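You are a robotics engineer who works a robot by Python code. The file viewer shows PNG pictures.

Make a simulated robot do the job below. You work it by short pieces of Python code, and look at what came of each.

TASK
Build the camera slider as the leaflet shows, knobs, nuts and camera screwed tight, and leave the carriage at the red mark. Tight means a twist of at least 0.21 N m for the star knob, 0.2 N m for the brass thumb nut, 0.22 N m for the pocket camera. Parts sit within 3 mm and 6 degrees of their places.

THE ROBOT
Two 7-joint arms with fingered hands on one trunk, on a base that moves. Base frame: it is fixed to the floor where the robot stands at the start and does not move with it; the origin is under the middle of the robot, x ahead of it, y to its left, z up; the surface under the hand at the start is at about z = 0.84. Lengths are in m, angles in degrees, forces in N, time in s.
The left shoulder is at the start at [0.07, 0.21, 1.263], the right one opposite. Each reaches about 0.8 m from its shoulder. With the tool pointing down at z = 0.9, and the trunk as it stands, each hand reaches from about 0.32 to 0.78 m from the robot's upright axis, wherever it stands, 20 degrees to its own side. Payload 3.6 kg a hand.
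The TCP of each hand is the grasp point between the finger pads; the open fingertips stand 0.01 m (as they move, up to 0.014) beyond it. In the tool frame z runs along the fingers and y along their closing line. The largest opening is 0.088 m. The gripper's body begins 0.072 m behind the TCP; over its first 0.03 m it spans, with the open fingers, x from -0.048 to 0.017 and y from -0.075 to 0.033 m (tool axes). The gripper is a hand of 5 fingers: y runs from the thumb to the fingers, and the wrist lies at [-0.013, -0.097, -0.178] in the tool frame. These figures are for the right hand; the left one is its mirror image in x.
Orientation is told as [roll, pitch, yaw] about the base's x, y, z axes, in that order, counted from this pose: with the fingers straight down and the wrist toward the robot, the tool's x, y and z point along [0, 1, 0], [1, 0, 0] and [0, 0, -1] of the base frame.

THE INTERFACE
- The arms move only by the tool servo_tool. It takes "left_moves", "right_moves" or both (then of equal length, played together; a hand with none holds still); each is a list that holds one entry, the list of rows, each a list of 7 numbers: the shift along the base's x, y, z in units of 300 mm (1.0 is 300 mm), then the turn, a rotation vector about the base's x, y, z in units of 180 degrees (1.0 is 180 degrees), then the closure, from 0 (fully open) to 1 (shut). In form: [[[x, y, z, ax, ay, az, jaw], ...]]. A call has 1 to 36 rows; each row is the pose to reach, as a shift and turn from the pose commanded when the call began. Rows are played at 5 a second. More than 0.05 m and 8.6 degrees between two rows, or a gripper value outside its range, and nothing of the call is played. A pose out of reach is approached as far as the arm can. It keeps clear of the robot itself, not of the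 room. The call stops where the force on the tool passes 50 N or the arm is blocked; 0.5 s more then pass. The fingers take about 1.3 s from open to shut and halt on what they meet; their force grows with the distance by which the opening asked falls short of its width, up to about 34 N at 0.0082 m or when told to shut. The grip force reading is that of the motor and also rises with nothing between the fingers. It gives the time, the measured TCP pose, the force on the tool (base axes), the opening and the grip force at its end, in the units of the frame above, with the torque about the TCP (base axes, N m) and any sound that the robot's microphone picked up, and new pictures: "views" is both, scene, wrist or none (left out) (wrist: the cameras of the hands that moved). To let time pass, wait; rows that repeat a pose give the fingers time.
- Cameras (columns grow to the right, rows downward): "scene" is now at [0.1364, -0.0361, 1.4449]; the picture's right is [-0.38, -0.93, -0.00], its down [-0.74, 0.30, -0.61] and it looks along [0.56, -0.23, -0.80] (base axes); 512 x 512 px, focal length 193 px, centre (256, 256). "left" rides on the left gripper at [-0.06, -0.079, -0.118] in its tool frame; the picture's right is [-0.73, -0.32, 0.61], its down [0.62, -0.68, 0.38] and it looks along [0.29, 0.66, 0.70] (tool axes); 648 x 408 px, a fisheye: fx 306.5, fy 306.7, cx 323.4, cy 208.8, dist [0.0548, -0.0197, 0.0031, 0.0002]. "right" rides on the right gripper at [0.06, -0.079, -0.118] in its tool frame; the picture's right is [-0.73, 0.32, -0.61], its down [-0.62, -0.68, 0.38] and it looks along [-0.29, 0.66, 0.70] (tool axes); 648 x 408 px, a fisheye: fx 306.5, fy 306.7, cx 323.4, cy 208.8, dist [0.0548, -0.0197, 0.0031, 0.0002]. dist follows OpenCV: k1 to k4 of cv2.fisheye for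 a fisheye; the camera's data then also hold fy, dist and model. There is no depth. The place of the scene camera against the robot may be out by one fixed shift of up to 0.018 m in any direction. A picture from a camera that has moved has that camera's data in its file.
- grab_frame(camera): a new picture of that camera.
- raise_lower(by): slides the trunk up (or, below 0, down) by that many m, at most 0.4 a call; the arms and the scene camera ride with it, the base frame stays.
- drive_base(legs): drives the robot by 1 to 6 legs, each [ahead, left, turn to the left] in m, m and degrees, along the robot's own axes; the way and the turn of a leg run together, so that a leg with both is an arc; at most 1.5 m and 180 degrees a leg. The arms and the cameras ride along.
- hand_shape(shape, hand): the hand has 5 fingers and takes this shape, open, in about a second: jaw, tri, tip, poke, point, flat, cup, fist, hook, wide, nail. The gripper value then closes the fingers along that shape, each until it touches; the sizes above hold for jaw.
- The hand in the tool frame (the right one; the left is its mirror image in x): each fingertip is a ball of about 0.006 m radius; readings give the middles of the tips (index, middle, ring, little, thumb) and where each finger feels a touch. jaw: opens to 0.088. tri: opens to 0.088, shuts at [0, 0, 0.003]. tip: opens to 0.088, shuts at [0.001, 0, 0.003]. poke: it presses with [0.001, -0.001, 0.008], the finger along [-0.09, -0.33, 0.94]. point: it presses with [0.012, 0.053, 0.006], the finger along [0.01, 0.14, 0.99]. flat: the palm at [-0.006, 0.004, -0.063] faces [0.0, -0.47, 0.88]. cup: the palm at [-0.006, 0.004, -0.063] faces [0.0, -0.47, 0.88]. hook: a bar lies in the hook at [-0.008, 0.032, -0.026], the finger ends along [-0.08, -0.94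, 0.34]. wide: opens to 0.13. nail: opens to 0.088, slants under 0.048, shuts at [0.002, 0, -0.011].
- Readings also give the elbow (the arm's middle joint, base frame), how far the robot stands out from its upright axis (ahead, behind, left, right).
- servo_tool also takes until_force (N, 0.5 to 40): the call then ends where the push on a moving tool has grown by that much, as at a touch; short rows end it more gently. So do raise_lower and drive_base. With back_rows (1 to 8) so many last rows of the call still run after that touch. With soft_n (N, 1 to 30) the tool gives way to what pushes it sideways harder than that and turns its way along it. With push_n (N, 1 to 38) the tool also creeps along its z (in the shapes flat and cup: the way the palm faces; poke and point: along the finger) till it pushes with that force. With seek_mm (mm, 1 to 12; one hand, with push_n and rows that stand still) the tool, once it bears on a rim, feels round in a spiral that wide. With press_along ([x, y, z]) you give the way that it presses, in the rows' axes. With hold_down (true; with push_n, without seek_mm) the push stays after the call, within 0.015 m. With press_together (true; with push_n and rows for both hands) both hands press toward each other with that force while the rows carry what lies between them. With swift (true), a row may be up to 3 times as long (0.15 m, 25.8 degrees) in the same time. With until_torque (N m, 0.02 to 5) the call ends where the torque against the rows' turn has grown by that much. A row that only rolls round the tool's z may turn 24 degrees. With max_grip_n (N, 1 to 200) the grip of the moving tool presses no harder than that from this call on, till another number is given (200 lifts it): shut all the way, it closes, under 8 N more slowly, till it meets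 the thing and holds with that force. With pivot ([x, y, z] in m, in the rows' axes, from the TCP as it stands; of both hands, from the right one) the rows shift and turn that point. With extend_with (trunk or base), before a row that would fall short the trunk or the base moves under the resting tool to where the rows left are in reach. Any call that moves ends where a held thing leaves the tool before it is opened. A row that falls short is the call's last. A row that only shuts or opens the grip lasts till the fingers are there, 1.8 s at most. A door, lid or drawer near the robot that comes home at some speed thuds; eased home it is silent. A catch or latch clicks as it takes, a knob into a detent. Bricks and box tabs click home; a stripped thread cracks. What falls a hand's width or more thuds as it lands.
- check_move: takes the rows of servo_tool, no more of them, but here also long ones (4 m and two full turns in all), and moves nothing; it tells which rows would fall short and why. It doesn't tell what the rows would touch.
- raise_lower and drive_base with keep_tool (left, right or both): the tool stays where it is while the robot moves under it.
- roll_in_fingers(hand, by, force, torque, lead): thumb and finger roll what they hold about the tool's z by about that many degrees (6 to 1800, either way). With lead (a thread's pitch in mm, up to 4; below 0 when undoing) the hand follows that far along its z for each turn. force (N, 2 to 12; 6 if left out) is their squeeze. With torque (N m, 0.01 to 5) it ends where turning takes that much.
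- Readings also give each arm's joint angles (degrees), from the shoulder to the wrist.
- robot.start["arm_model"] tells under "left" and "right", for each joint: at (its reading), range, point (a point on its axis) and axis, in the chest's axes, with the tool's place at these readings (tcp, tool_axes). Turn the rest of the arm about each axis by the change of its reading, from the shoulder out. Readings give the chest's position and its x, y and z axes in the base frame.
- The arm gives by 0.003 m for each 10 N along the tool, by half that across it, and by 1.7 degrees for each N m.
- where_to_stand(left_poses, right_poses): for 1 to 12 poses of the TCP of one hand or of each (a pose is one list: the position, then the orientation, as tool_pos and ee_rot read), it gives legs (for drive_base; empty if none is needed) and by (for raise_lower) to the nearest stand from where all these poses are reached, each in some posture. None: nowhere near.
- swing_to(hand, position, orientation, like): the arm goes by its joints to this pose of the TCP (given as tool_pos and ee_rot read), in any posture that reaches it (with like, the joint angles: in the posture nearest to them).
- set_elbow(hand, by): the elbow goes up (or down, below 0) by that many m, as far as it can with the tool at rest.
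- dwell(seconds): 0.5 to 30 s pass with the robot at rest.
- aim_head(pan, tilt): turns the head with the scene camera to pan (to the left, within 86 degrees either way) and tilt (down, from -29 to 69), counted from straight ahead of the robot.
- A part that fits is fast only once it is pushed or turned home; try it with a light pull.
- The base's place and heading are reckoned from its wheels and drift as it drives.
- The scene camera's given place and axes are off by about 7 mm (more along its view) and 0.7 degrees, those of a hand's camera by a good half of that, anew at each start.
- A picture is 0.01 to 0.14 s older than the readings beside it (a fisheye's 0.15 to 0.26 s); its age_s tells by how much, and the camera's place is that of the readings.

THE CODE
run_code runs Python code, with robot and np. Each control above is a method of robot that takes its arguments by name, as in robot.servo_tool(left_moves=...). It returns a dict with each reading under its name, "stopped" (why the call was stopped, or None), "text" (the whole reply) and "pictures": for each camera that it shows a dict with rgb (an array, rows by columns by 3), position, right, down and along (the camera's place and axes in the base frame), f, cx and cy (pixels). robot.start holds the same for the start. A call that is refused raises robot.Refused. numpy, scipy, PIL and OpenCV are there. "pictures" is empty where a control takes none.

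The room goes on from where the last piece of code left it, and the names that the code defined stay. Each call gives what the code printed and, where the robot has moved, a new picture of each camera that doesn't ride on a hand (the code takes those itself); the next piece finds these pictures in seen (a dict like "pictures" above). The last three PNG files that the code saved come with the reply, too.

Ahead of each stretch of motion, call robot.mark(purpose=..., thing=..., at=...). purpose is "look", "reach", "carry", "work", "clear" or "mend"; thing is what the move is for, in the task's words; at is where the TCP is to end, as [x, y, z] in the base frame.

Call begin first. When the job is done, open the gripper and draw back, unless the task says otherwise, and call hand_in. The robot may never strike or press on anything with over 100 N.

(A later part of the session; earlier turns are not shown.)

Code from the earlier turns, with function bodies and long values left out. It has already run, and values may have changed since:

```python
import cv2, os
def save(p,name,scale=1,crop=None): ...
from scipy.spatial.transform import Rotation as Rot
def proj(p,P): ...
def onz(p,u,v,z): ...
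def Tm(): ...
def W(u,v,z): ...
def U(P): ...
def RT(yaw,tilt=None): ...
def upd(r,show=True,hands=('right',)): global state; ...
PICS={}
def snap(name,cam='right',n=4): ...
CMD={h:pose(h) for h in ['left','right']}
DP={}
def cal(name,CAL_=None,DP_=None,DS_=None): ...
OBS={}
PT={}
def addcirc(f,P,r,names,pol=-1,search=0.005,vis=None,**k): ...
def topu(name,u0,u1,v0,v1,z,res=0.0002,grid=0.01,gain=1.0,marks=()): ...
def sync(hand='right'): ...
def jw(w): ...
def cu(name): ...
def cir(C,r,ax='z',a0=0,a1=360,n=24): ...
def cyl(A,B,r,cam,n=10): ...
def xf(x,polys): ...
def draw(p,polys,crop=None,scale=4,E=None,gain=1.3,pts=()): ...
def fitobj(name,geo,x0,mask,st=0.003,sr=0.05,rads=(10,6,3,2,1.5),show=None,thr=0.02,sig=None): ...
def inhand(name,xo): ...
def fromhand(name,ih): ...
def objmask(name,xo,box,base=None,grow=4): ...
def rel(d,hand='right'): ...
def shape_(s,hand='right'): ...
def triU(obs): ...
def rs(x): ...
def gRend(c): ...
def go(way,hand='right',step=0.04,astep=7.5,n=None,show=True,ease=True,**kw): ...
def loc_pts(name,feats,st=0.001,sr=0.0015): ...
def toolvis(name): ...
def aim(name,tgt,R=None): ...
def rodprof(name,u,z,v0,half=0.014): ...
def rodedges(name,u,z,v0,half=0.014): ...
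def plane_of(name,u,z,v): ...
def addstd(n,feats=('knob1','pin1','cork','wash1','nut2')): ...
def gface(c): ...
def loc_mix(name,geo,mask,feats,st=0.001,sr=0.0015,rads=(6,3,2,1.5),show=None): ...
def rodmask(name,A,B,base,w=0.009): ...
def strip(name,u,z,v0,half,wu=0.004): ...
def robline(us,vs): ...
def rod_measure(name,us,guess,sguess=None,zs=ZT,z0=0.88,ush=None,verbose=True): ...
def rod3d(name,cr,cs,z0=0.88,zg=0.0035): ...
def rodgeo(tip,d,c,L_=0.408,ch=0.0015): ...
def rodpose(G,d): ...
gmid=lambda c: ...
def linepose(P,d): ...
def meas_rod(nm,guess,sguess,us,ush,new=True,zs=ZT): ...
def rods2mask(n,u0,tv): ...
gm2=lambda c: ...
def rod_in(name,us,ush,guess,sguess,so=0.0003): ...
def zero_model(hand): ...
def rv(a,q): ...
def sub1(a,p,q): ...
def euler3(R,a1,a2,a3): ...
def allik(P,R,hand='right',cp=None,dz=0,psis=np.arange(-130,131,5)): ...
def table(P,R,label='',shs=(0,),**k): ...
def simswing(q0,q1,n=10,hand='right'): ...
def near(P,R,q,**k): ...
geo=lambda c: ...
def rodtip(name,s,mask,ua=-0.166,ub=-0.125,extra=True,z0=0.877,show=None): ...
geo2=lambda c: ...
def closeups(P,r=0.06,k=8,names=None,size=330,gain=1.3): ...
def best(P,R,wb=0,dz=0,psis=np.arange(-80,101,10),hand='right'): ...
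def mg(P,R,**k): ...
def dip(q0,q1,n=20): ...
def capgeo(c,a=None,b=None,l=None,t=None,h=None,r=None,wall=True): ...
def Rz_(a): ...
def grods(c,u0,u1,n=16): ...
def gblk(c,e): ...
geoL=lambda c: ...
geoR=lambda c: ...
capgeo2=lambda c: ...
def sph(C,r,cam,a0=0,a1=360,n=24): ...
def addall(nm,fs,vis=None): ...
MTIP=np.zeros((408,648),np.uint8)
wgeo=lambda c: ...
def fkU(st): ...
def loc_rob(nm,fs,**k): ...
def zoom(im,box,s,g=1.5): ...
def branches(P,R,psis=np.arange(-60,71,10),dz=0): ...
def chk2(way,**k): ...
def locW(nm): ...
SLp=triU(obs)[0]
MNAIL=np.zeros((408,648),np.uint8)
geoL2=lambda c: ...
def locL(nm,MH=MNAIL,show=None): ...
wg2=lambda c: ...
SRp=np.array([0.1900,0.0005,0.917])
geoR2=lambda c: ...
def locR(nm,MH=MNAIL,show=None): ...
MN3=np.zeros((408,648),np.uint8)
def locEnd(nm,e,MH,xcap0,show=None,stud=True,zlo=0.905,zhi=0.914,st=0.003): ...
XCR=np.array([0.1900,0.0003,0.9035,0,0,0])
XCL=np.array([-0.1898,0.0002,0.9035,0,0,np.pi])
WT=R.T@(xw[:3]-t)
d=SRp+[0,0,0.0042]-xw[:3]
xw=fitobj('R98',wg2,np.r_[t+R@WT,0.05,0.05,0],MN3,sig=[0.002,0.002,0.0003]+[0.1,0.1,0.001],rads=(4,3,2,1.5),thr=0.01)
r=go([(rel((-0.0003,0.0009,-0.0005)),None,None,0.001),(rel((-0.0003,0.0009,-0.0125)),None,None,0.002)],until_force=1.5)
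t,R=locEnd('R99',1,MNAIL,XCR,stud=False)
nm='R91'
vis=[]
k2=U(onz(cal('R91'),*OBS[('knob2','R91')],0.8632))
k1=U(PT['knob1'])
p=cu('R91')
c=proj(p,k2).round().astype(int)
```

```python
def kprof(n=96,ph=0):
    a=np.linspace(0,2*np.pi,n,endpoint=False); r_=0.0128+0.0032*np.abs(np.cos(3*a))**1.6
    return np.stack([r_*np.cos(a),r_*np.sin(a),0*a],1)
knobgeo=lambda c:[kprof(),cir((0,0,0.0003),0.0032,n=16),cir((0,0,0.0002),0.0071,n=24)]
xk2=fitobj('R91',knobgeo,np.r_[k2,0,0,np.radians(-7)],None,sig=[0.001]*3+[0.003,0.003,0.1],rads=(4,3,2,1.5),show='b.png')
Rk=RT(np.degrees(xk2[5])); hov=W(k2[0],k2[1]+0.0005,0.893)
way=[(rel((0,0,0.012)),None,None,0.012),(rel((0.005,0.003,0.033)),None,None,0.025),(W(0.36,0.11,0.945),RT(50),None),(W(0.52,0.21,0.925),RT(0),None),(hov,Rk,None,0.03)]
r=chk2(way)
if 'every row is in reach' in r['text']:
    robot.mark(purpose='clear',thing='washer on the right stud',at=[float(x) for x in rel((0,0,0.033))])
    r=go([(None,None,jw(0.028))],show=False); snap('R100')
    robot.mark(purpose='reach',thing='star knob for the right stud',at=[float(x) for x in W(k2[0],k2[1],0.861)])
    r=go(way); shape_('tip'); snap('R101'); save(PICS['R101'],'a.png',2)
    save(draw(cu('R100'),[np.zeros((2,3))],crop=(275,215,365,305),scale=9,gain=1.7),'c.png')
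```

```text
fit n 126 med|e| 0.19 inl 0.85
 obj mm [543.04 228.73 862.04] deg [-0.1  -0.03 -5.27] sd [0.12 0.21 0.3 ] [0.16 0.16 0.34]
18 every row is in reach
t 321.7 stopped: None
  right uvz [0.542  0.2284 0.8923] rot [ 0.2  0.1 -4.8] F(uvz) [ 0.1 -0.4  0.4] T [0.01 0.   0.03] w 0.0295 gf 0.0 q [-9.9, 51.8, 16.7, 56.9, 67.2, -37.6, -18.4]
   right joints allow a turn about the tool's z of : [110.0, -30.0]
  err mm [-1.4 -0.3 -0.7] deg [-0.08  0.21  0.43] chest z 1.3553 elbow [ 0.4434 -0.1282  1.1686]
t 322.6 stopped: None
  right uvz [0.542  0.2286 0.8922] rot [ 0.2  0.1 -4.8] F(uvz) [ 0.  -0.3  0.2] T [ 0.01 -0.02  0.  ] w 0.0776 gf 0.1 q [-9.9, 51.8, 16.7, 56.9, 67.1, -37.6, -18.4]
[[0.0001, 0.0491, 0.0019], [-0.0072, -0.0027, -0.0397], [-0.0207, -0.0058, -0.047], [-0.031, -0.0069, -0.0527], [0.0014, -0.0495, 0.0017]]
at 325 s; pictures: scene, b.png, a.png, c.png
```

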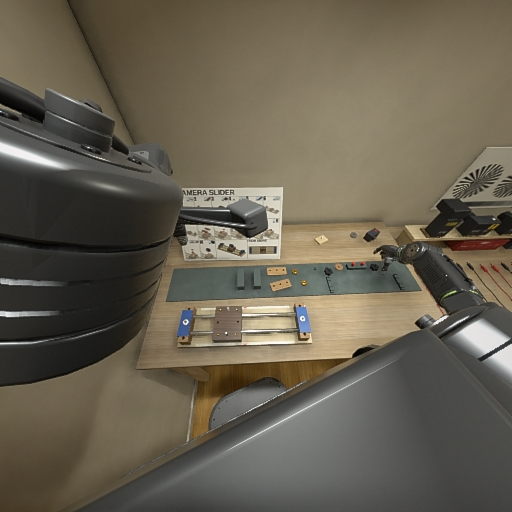

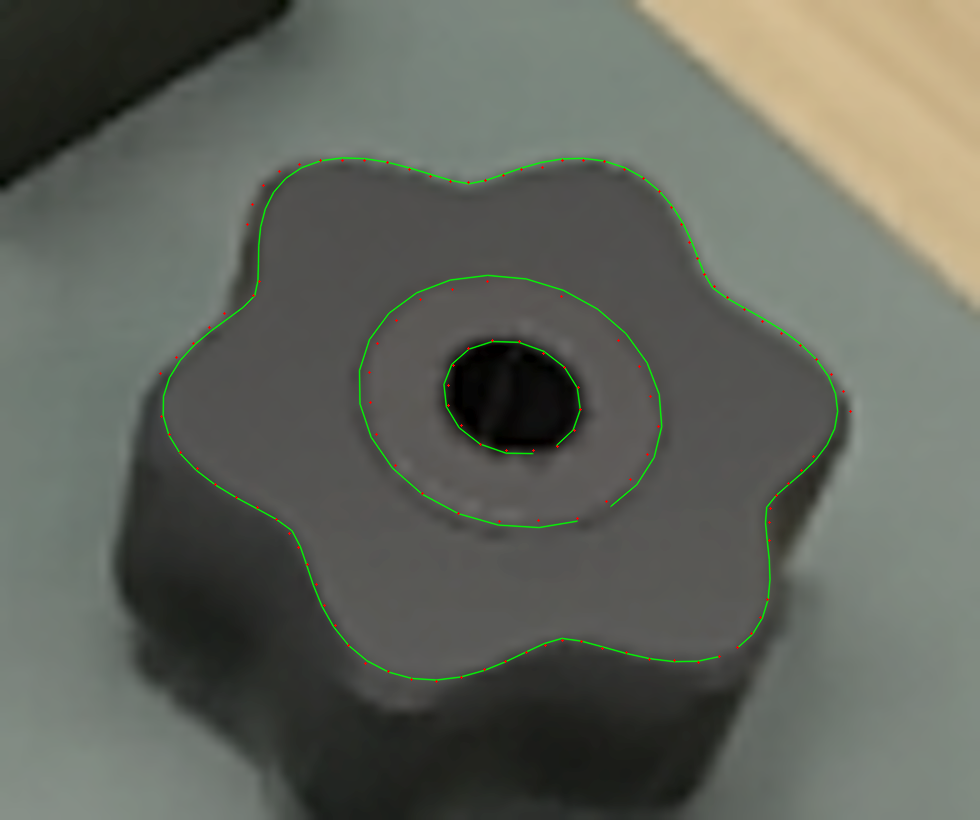

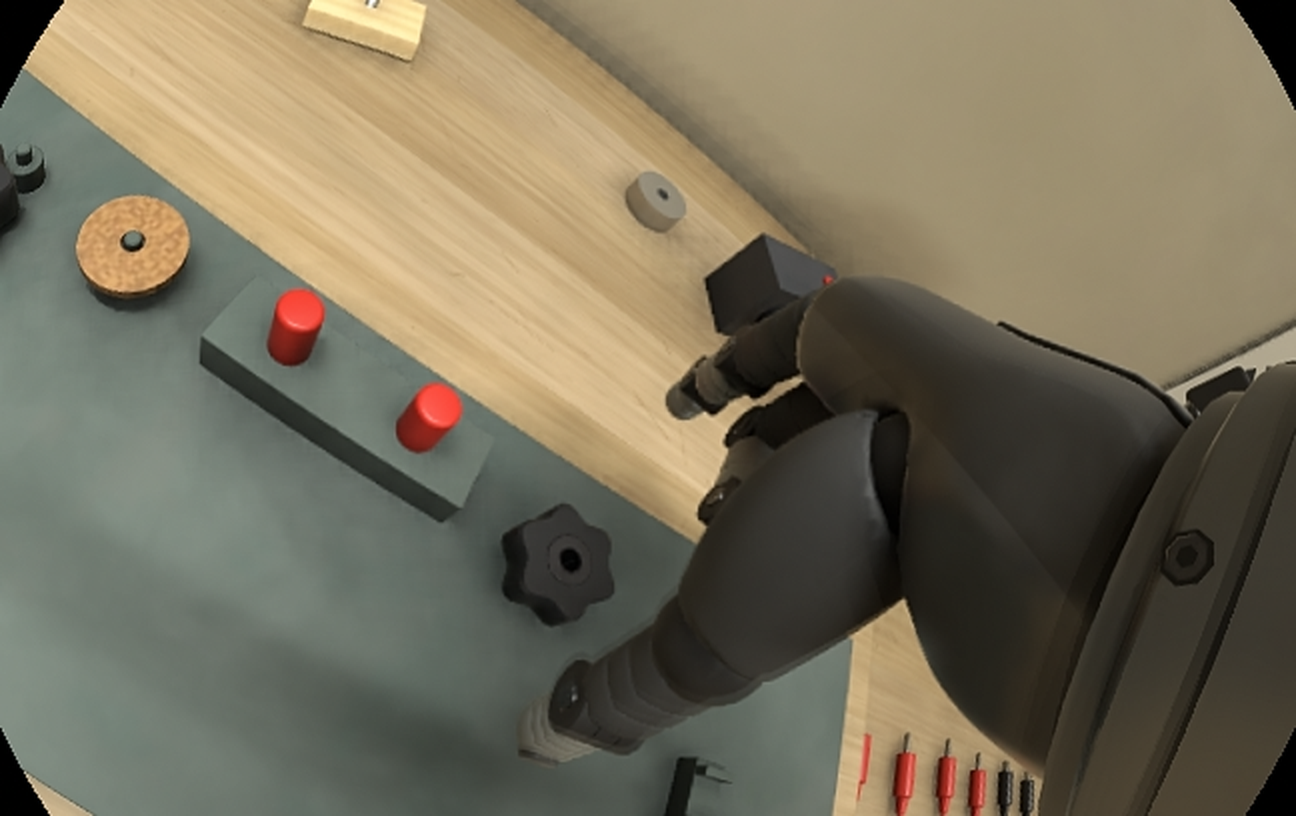

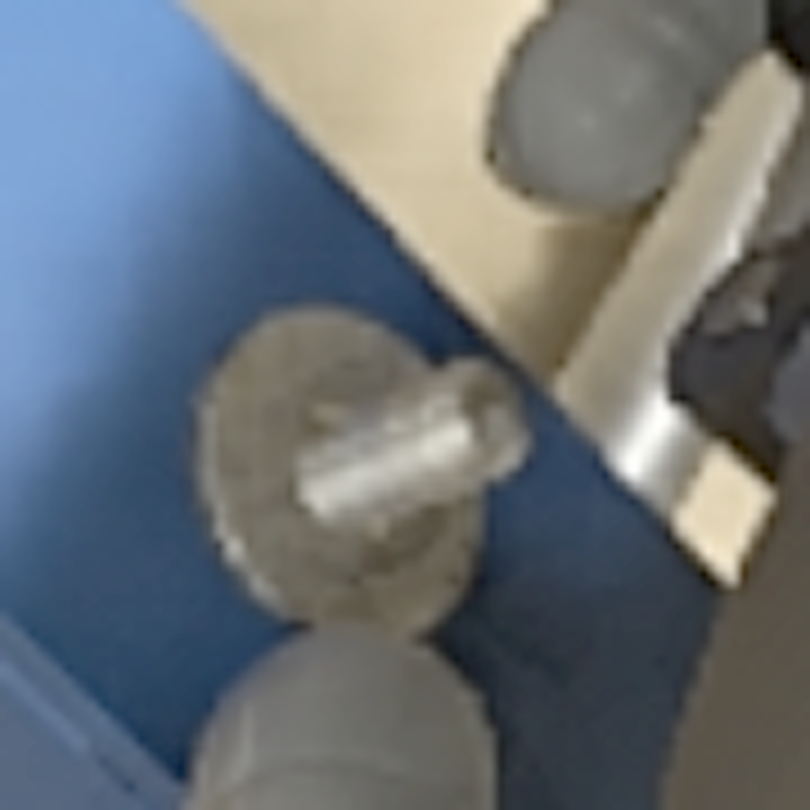

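```python
nm='R101'; vis=[]
addcirc('pin1',PT['pin1'],0.0056,[nm],pol=0,vis=vis); addcirc('pin2',PT['pin2'],0.0056,[nm],pol=0,vis=vis); addcirc('cork',PT['cork'],0.0165,[nm],pol=1,vis=vis,search=0.006); addcirc('knob2',PT['knob2'],0.0032,[nm],vis=vis)
t,R=toolvis(nm)
xk=fitobj(nm,knobgeo,np.r_[U(onz(cal(nm),*OBS[('knob2',nm)],0.8632)),0,0,np.radians(-6)],None,sig=[0.001]*3+[0.003,0.003,0.1],rads=(4,3,2,1.5),show='b.png')
kt=R.T@(xk[:3]-t); print(t,kt*1000)
d=R@(kt-np.array([0.0005,-0.001,-0.002])); print(d)
pos=rel(d)
r=go([(pos+[0,0,0.014],None,jw(0.042),0.01),(pos,None,jw(0.04),0.008)])
r=go([(None,None,1.0)],max_grip_n=6); r=robot.dwell(seconds=0.5); upd(r)
snap('R102'); nm='R102'; t,R=toolvis(nm); print(r['right_fingertips'])
MK=MTIP.copy(); cv2.fillPoly(MK,[np.array([(285,285),(345,275),(345,340),(270,340)])],1)
xk=fitobj(nm,knobgeo,np.r_[t+R@np.array([0.0005,-0.001,-0.002]),xk[3:]],MK,sig=[0.002]*3+[0.03,0.03,0.1],rads=(6,4,3,2,1.5),show='a.png'); kt=R.T@(xk[:3]-t); print(kt*1000)
```

```text
fit n 130 med|e| 0.25 inl 0.78
 obj mm [542.71 227.6  862.43] deg [-0.07  0.04 -5.25] sd [0.18 0.21 0.41] [0.17 0.17 0.4 ]
[0.5436 0.2293 0.8923] [ 0.6249 -1.672  29.876 ]
[-0.0003 -0.0007 -0.0319]
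t 328.6 stopped: None
  right uvz [0.5412 0.227  0.8608] rot [ 0.2  0.1 -4.8] F(uvz) [-0.  -0.8  0.2] T [ 0.02 -0.   -0.02] w 0.0415 gf 0.0 q [-3.8, 48.9, 14.2, 48.4, 69.5, -35.0, -26.8]
   right joints allow a turn about the tool's z of : [0.0, -20.0]
  err mm [-2.  -1.  -0.3] deg [-0.08  0.21  0.43] chest z 1.3553 elbow [ 0.4276 -0.1132  1.1569]
t 330.3 stopped: None
  right uvz [0.5411 0.227  0.8608] rot [ 0.2  0.1 -4.8] F(uvz) [-0.3 -0.   0.4] T [ 0.02 -0.02  0.02] w 0.0264 gf 6.3 q [-3.9, 48.9, 14.2, 48.4, 69.5, -35.0, -26.7]
   left_mean force : [0.02, 0.15, -0.05]
   right_mean force : [-0.13, 0.04, 0.08]
   right_touch : [[-0.0016, 0.0137, 0.0031], None, None, None, [0.0003, -0.0156, 0.002]]
   right joints allow a turn about the tool's z of : [0.0, -20.0]
  err mm [-2.1 -1.  -0.3] deg [-0.08  0.21  0.43] chest z 1.3553 elbow [ 0.4276 -0.1132  1.1569]
t 330.8 stopped: None
  right uvz [0.5411 0.227  0.8608] rot [ 0.2  0.1 -4.8] F(uvz) [-0.3 -0.  -0.7] T [-0.    0.01  0.  ] w 0.0264 gf 6.2 q [-3.9, 48.9, 14.2, 48.4, 69.5, -35.0, -26.7]
   left_mean force : [-0.15, -0.4, -0.01]
   right_mean force : [-0.05, -0.35, -0.01]
   right_touch : [[-0.0004, 0.0141, 0.0031], None, None, None, [0.0004, -0.0158, 0.0018]]
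[[-0.0003, 0.0179, 0.0029], [-0.007, -0.0029, -0.049], [-0.0208, -0.0062, -0.0543], [-0.0305, -0.0053, -0.0587], [-0.0003, -0.0211, 0.0021]]
fit n 65 med|e| 0.26 inl 0.80
 obj mm [543.61 225.43 863.26] deg [-0.23  0.8  -6.74] sd [0.46 0.56 0.86] [0.95 0.78 0.73]
[-0.1753 -1.9624 -1.8618]
at 331 s; pictures: scene, b.png, a.png
```

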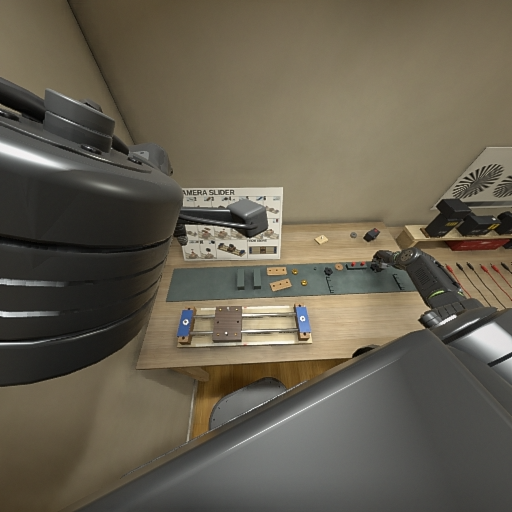

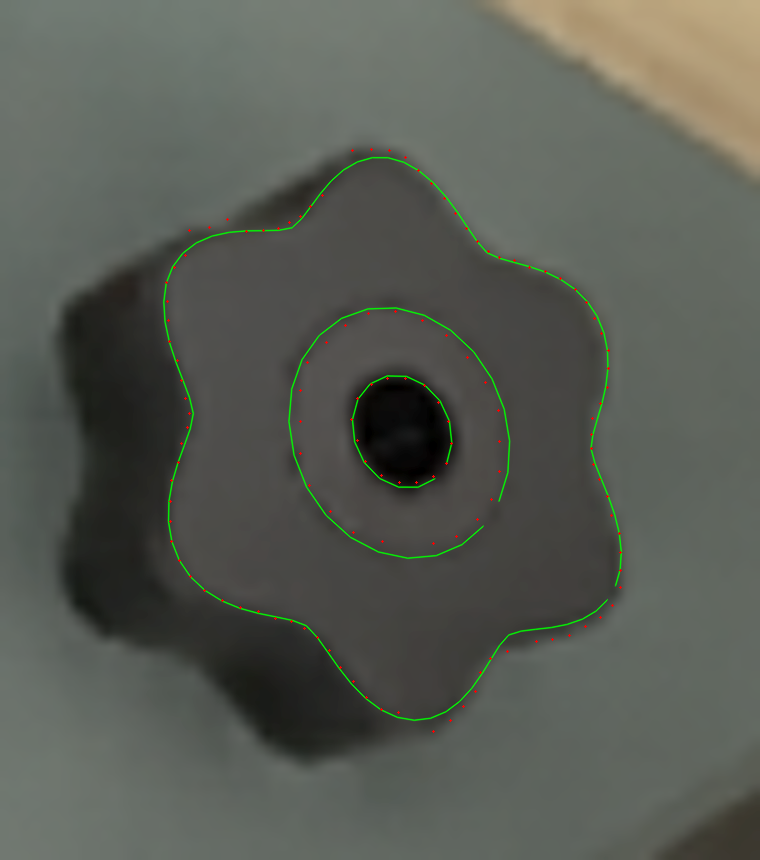

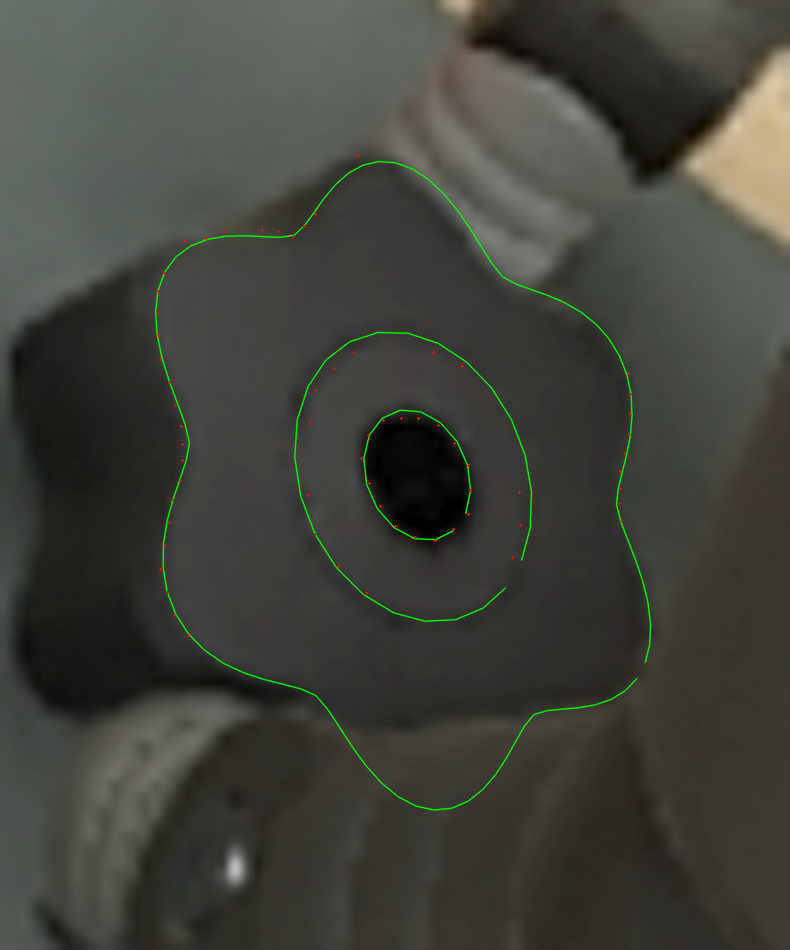

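```python
IH=inhand('R102',xk); KT=kt.copy()
Rl=RT(100); tg=SRp+[0,0,0.0187+0.007]-(Tm().T@Rl)@KT+[0.0005,0.0005,0.001]
way=[(rel((0,0,0.02)),None,None,0.01),(W(0.51,0.19,0.925),RT(10),None),(W(0.36,0.10,0.955),RT(65),None),(W(0.215,0.012,0.955),Rl,None),(W(*tg),Rl,None,0.02)]
r=chk2(way)
if 'every row is in reach' in r['text']:
    robot.mark(purpose='carry',thing='star knob for the right stud',at=[float(x) for x in W(0.19,0,0.933)])
    r=go(way); robot.dwell(seconds=0.6); snap('R103'); print(r['right_fingertips'])
    save(PICS['R103'],'b.png',2)
```

```text
20 every row is in reach
t 335.7 stopped: None
  right uvz [0.1872 0.0009 0.9414] rot [  0.2  -0.3 100.4] F(uvz) [-0.   0.3  0.3] T [0.02 0.03 0.01] w 0.0274 gf 2.9 q [-30.5, 54.6, 0.4, 121.6, 79.7, -61.2, -65.9]
   right_touch : [[-0.0006, 0.0144, 0.0035], None, None, None, [-0.0012, -0.0159, 0.0026]]
   right joints allow a turn about the tool's z of : [100.0, -180.0]
  err mm [-1.4  0.4 -0.4] deg [-0.25  0.26  0.36] chest z 1.3563 elbow [ 0.4704 -0.1838  1.1893]
[[-0.0003, 0.0179, 0.0029], [-0.0075, -0.0018, -0.0459], [-0.0204, -0.0051, -0.0525], [-0.03, -0.0057, -0.0558], [-0.0003, -0.0211, 0.0021]]
at 336 s; pictures: scene, b.png
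```

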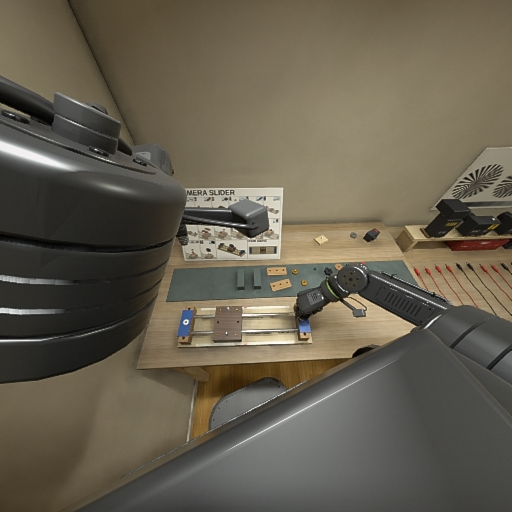

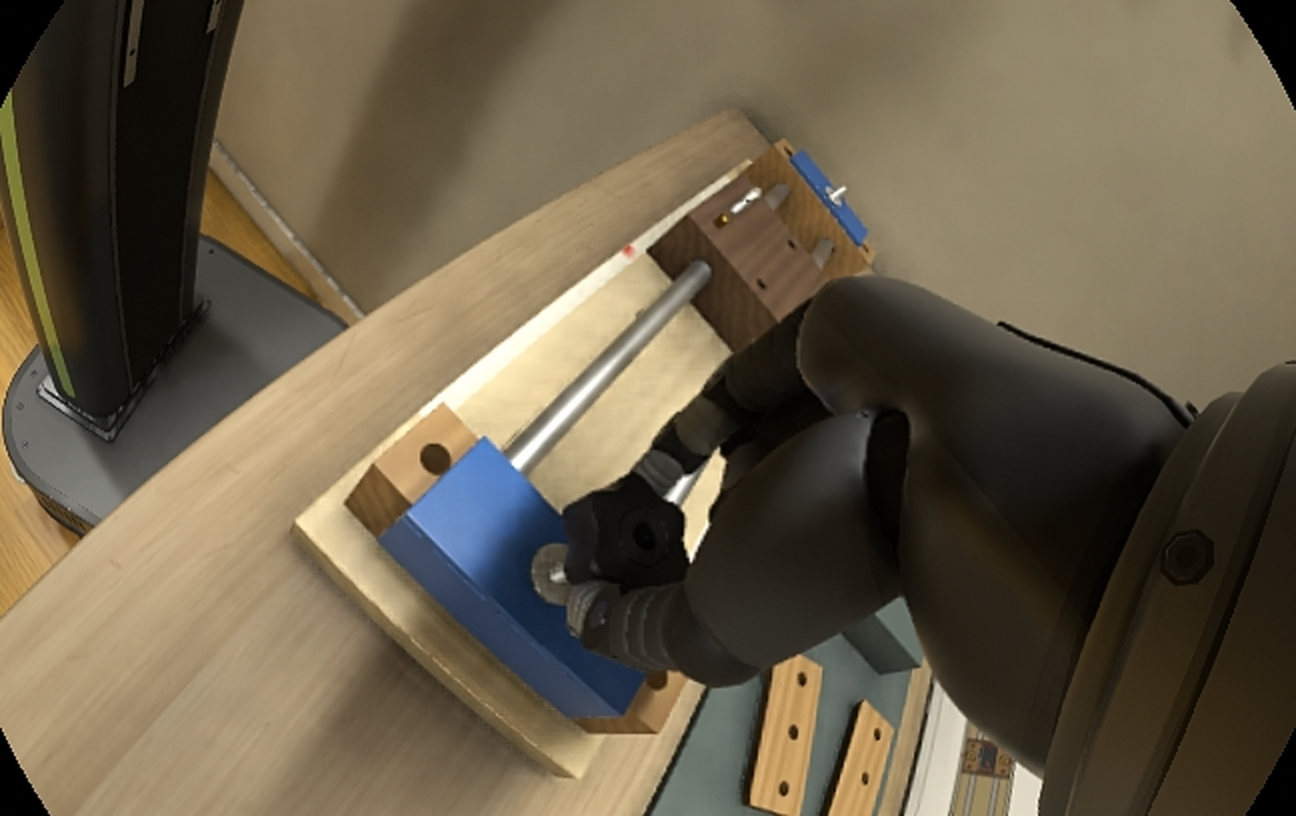

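```python
nm='R103'; DP.pop(nm,None); xp=fromhand(nm,IH)
MH=objmask(nm,xp,([-0.017,0.017],[-0.017,0.017],[0,-0.012]),MK,0)
t,R=locEnd(nm,1,MH,XCR,show='a.png',stud=False); print(t)
def kside(c,h=0.012):
    P=kprof(); n=np.roll(P,-1,0)-np.roll(P,1,0); n=np.stack([n[:,1],-n[:,0],0*n[:,0]],1); v=((c-P)*n).sum(1)>0
    return P,v
knobgeo2=lambda c:[kprof(),cir((0,0,0.0003),0.0031,n=16)]
xk=fitobj(nm,knobgeo2,fromhand(nm,IH),MK,sig=[0.001]*3+[0.05,0.05,0.1],rads=(4,3,2,1.5),thr=0.006); kt=R.T@(xk[:3]-t); print(kt*1000, 'bottom',xf(xk,[np.array([[0,0,-0.0187]])])[0], fromhand(nm,IH))
p=cu(nm); G=xf(xk,knobgeo2(0)+[kprof()-[0,0,0.012]])+[cir(SRp,0.002),cir((SRp[0],SRp[1],0.9051),0.009)]
save(np.hstack([draw(p,G,crop=(255,220,355,320),scale=8,gain=2.6),np.hstack([draw(cu(n),[np.zeros((2,3))],crop=(275,220,355,320),scale=4,gain=2.6) for n in('R102','R103')]).repeat(2,0)[:800]]),'b.png')
```

```text
fit n 299 med|e| 0.20 inl 0.93
 cam [ 1.18 -0.36 -1.38] [-0.1   0.3  -0.14] cap [189.9   -0.27 903.57] -0.33 sd [0.28 0.25 0.21]
[ 0.187  -0.001   0.9416]
fit n 51 med|e| 0.24 inl 0.84
 obj mm [189.     0.16 943.9 ] deg [ -2.12   1.08 100.92] sd [0.53 0.24 0.66] [0.65 1.67 0.9 ]
[-0.7436 -2.1404 -2.3246] bottom [[ 0.1893 -0.0005  0.9252]] [ 0.1889 -0.0004  0.9434 -0.0047  0.0191  1.7157]
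at 336 s; pictures: a.png, b.png
```

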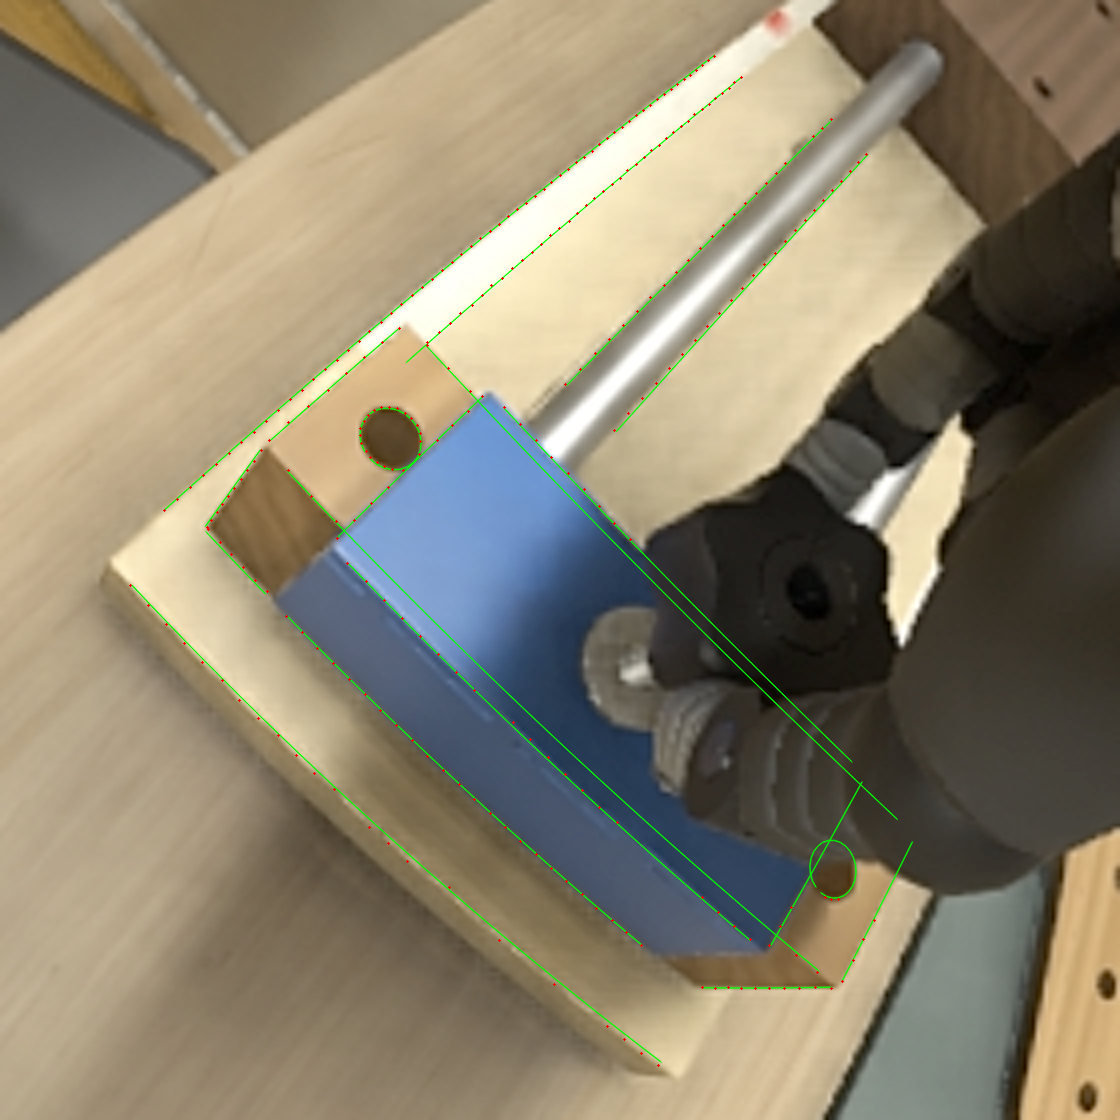

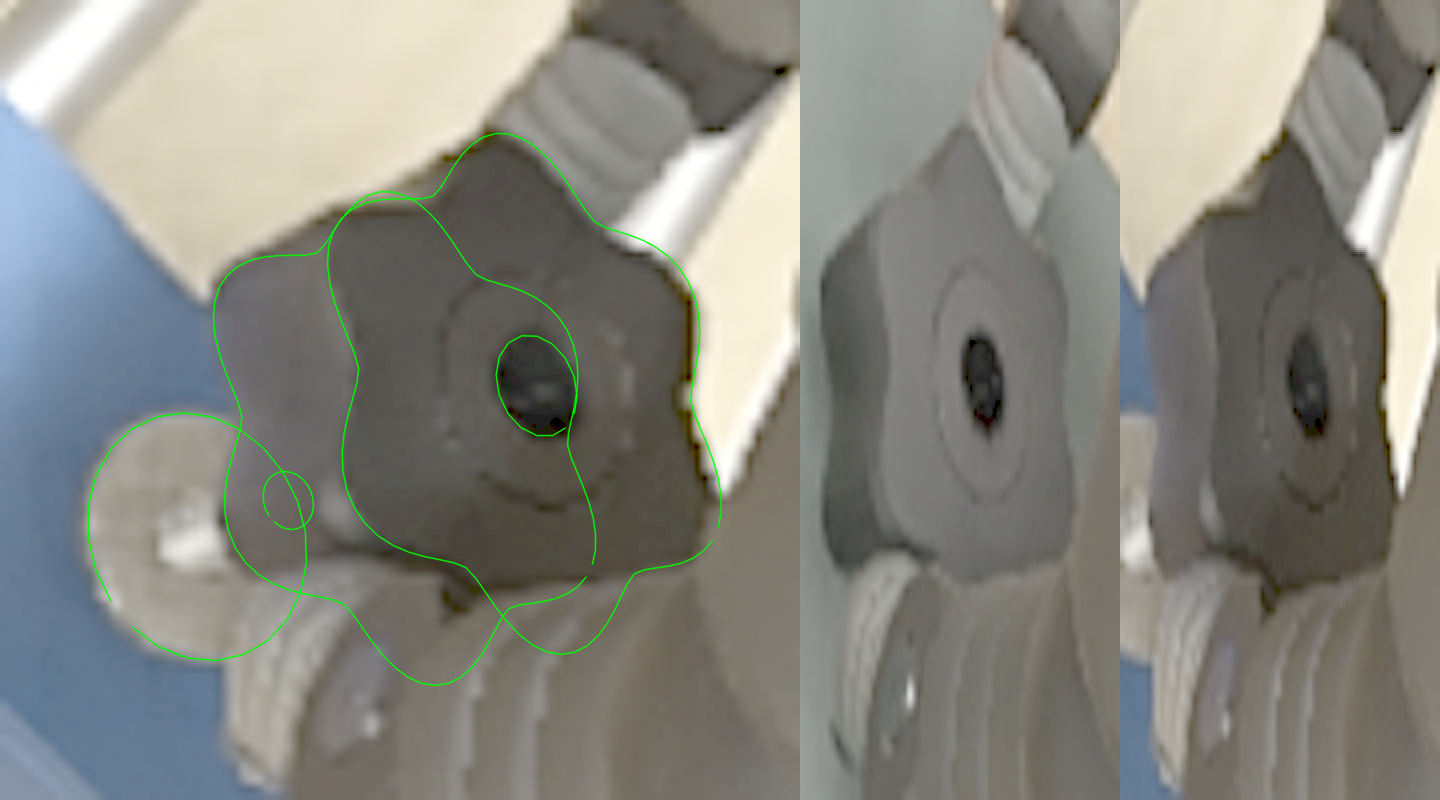

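```python
r=go([(rel((0.0009,0.001,-0.004)),None,None,0.004),(rel((0.0009,0.001,-0.016)),None,None,0.0015)],until_force=2,max_grip_n=6)
r=robot.dwell(seconds=0.5); upd(r); snap('R104'); nm='R104'
IH=inhand('R103',xk)
def knobAt(nm,e,IH,show=None,S_=None):
    DP.pop(nm,None); xp=fromhand(nm,IH)
    MH=objmask(nm,xp,([-0.017,0.017],[-0.017,0.017],[0,-0.012]),MK,0)
    t,R=locEnd(nm,e,MH,XCR if e==1 else XCL,stud=False); print('tool',t)
    xk=fitobj(nm,knobgeo2,fromhand(nm,IH),MK,sig=[0.001]*3+[0.05,0.05,0.1],rads=(4,3,2,1.5),thr=0.006); print(' in tool',R.T@(xk[:3]-t)*1000, 'bottom',xf(xk,[np.array([[0,0,-0.0187]])])[0])
    p=cu(nm); S_=SRp if e==1 else SLp; G=xf(xk,knobgeo2(0)+[kprof()-[0,0,0.012]])+[cir(S_,0.002),cir((S_[0],S_[1],0.9051),0.009)]
    if show: save(np.hstack([draw(p,G,crop=(255,220,355,320),scale=8,gain=2.6),draw(p,[np.zeros((2,3))],crop=(255,220,355,320),scale=8,gain=2.6)]),show)
    return xk
xk=knobAt(nm,1,IH,'a.png')
```

```text
t 338.9 stopped: None
  right uvz [0.1874 0.0004 0.9263] rot [  0.2  -0.3 100.4] F(uvz) [ 0.9  0.5 -0.1] T [-0.    0.01 -0.01] w 0.0277 gf 2.8 q [-29.2, 53.4, -1.9, 118.9, 79.1, -60.5, -67.9]
   right_touch : [[-0.0008, 0.0139, 0.0028], None, None, None, [-0.0022, -0.0161, 0.002]]
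   right joints allow a turn about the tool's z of : [100.0, -180.0]
  err mm [-2.1 -1.   0.5] deg [-0.25  0.26  0.36] chest z 1.3563 elbow [ 0.4684 -0.1821  1.1821]
t 339.4 stopped: None
  right uvz [ 0.1874 -0.      0.9262] rot [  0.2  -0.3 100.4] F(uvz) [ 0.5 -0.  -0.2] T [0.   0.02 0.  ] w 0.0276 gf 3.3 q [-29.2, 53.3, -1.9, 119.0, 79.0, -60.5, -67.8]
   left_mean force : [-0.25, -0.28, -0.31]
   right_mean force : [-0.58, -0.51, -0.33]
   right_touch : [[-0.0009, 0.0135, 0.0031], None, None, None, [-0.0021, -0.0158, 0.002]]
fit n 287 med|e| 0.22 inl 0.89
 cam [ 1.33 -0.35 -1.23] [-0.16  0.3  -0.21] cap [189.98  -0.23 903.55] -0.27 sd [0.26 0.23 0.2 ]
tool [ 0.1876 -0.0005  0.9259]
fit n 51 med|e| 0.23 inl 0.88
 obj mm [189.48   1.47 928.02] deg [ -5.94   2.77 101.75] sd [0.54 0.27 0.68] [0.58 1.44 0.88]
 in tool [-1.6185 -2.2124 -2.1044] bottom [[ 0.1903 -0.0002  0.9094]]
at 339 s; pictures: scene, a.png
```

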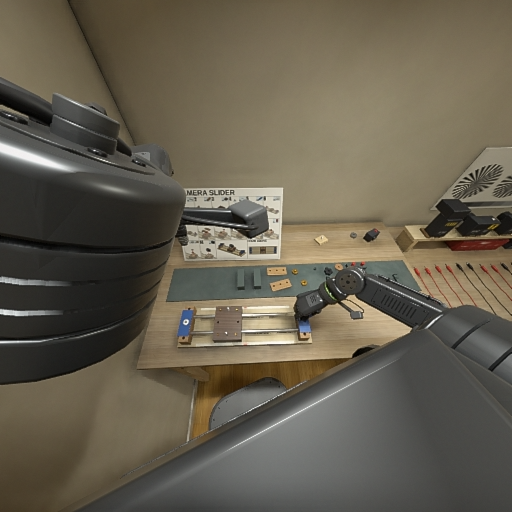

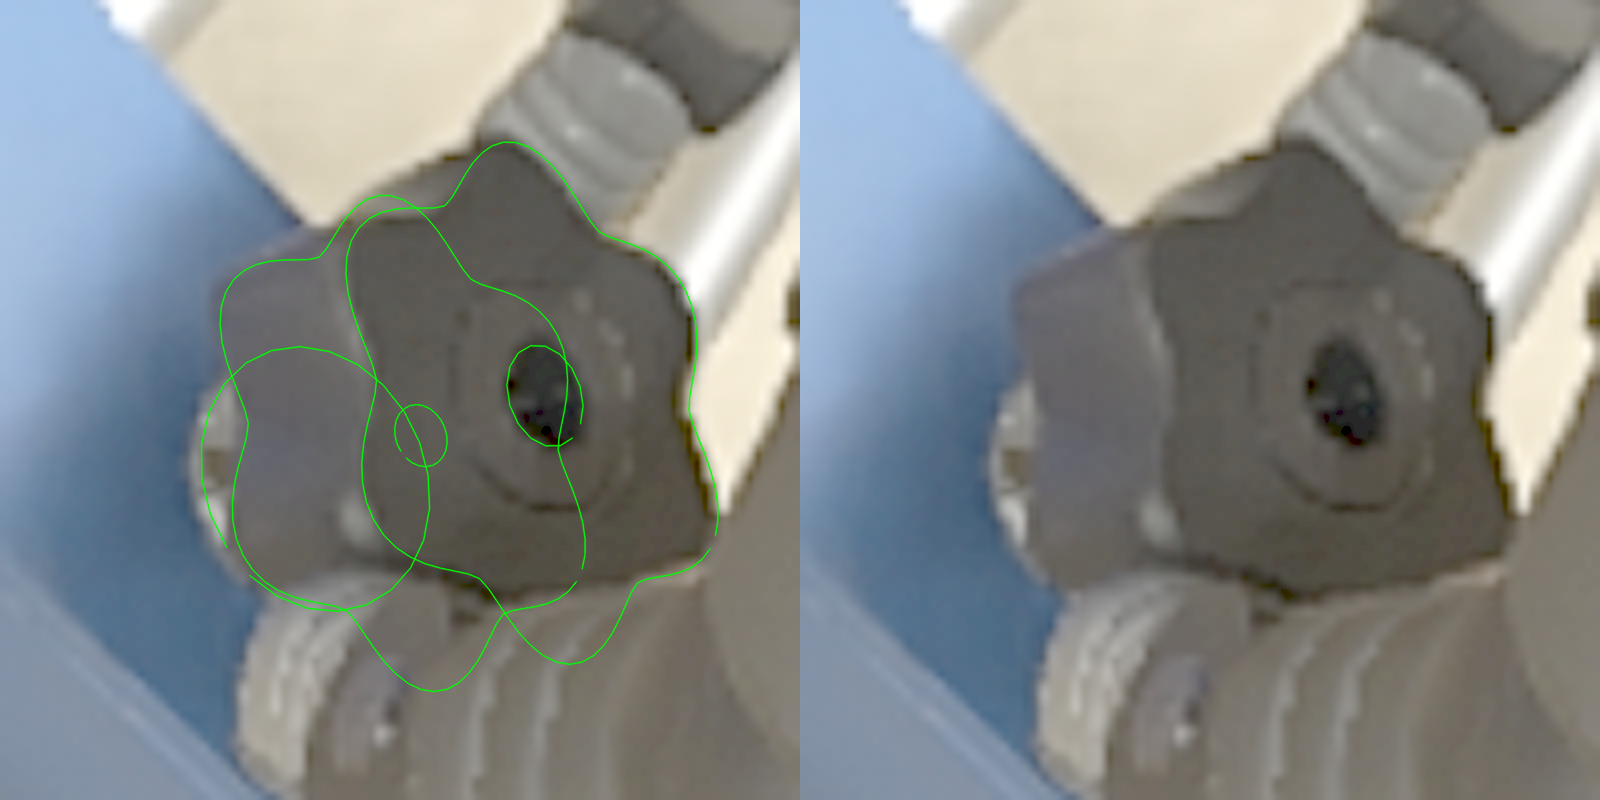

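```python
IH=inhand('R104',xk)
r=go([(rel((0.0002,-0.0007,-0.001)),None,None,0.001),(rel((0.0002,-0.0007,-0.007)),None,None,0.001)],until_force=2)
r=robot.dwell(seconds=0.5); upd(r); snap('R105'); xk=knobAt('R105',1,IH,'a.png')
```

```text
t 340.7 stopped: stopped in row 4 (right hand): the force on the tool changed by as much as was asked; the commanded pose now lies on the row's line, as far along as the tool got
  right uvz [0.1887 0.0018 0.9243] rot [  0.2  -0.3 100.4] F(uvz) [-0.2 -2.   0.2] T [-0.04 -0.01  0.03] w 0.0263 gf 3.0 q [-29.2, 53.3, -1.9, 118.7, 79.1, -60.4, -68.3]
   right_touch : [[0.0006, 0.0135, 0.003], None, None, None, [-0.0012, -0.0153, 0.0027]]
   right joints allow a turn about the tool's z of : [100.0, -180.0]
   stopped in row 4 (right hand) : the force on the tool changed by as much as was asked; the commanded pose now lies on the row's line, as far along as the tool got
  (CMD reset to measured)
  err mm [-1.   1.   5.5] deg [-0.25  0.26  0.36] chest z 1.3563 elbow [ 0.4684 -0.1821  1.1821]
t 341.2 stopped: None
  right uvz [0.1888 0.0018 0.9244] rot [  0.2  -0.2 100.4] F(uvz) [-0.2 -1.9  0.4] T [ 0.02 -0.   -0.01] w 0.0263 gf 3.1 q [-29.2, 53.3, -1.9, 118.6, 79.1, -60.4, -68.2]
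   left_mean force : [-0.05, 0.21, 0.05]
   right_mean force : [-1.77, 0.93, -0.16]
   right_touch : [[0.0002, 0.014, 0.0028], None, None, None, [-0.0003, -0.0153, 0.0033]]
fit n 285 med|e| 0.22 inl 0.84
 cam [ 0.28 -0.96 -0.89] [-0.15  0.27 -0.21] cap [189.87  -0.32 903.54] -0.22 sd [0.26 0.23 0.21]
tool [ 0.1883 -0.0006  0.9244]
fit n 53 med|e| 0.26 inl 0.83
 obj mm [190.62   0.04 926.49] deg [ -2.1    1.68 101.31] sd [0.53 0.25 0.67] [0.64 1.71 0.87]
 in tool [-0.231  -2.4194 -2.0932] bottom [[ 0.1908 -0.0007  0.9078]]
at 341 s; pictures: scene, a.png
```

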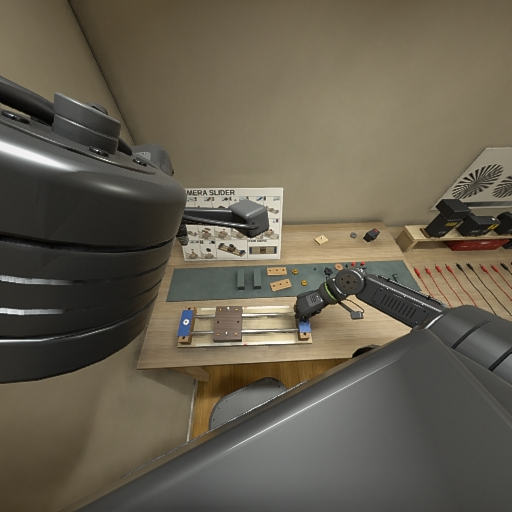

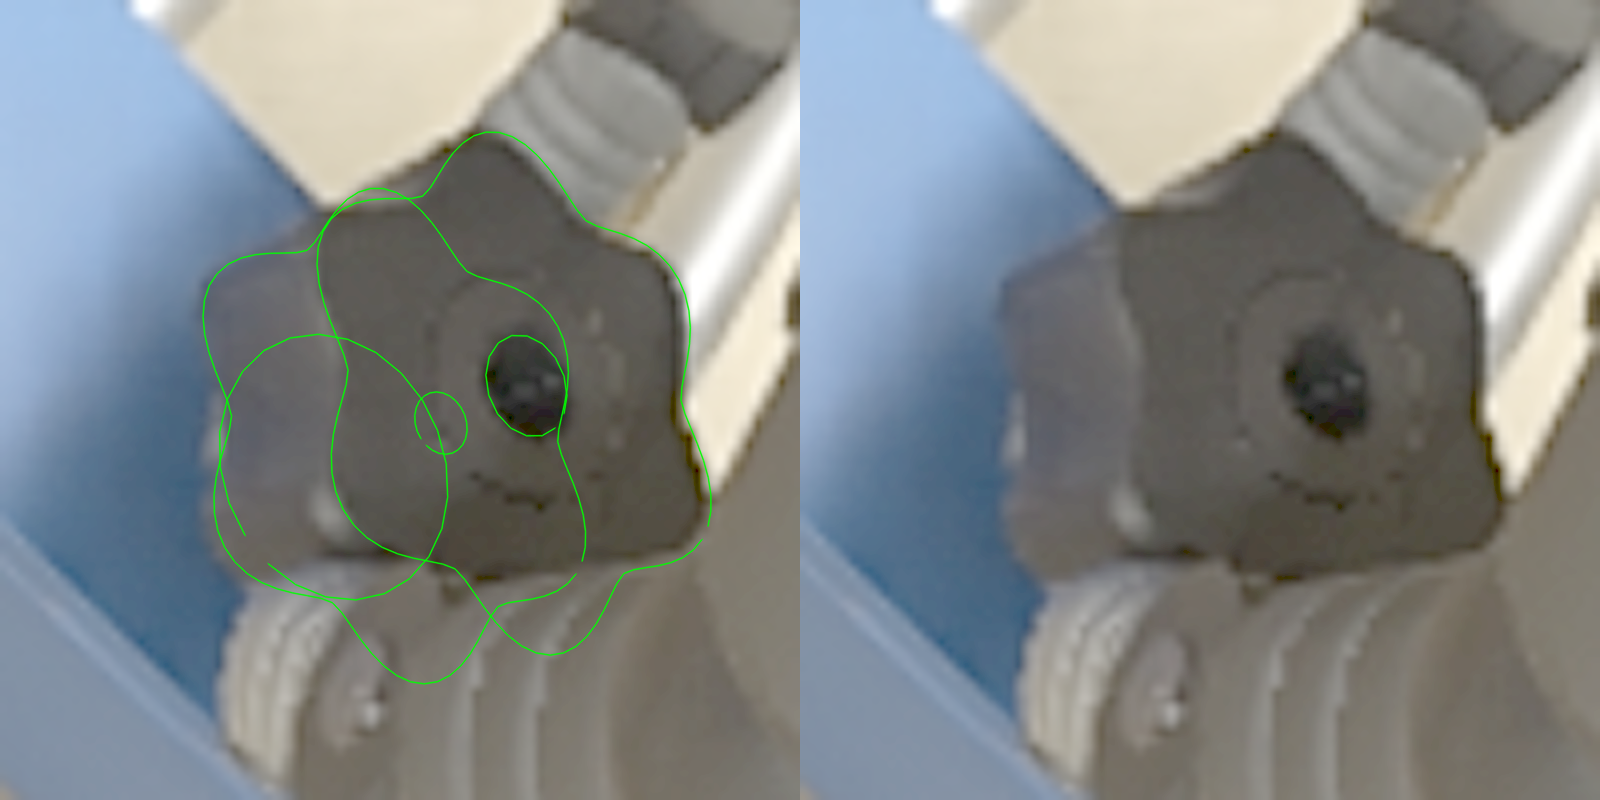

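```python
robot.mark(purpose='work',thing='star knob on the right stud',at=[float(x) for x in CMD['right'][0]])
IH=inhand('R105',xk); xk0=xk.copy()
r=robot.roll_in_fingers(hand='right',by=360,force=8,torque=0.3,lead=1.0); upd(r); print(r['text'][:200]); print(r['right_fingertips']); sync('right')
robot.dwell(seconds=0.5); snap('R106')
save(draw(cu('R106'),[np.zeros((2,3))],crop=(255,200,375,330),scale=7,gain=2.4),'a.png')
```

```text
t 363.6 stopped: None
  right uvz [0.1884 0.0008 0.9233] rot [  0.2  -0.3 100.4] F(uvz) [ 0.   0.  -0.4] T [-0.02  0.   -0.02] w 0.0288 gf 0.1 q [-29.1, 53.2, -2.1, 118.5, 79.1, -60.4, -68.3]
   fingers rolled : 360.0
   strokes : 11
t: 363.6
left_tool_pos: [0.474, -0.0141, 1.3694]
left_ee_rot: [-1.5, -27.9, -2.2]
left_ft_force: [0.6, -0.6, 0.1]
left_ft_torque: [0.01, 0.0, 0.0]
left_grip_width: 0.0877
left_finger_force: 0.1
left_s
[[0.0079, 0.0205, 0.0033], [-0.007, -0.0031, -0.0385], [-0.0213, -0.0056, -0.0452], [-0.0291, -0.0065, -0.0506], [-0.0079, -0.0227, 0.0036]]
at 364 s; pictures: scene, a.png
```

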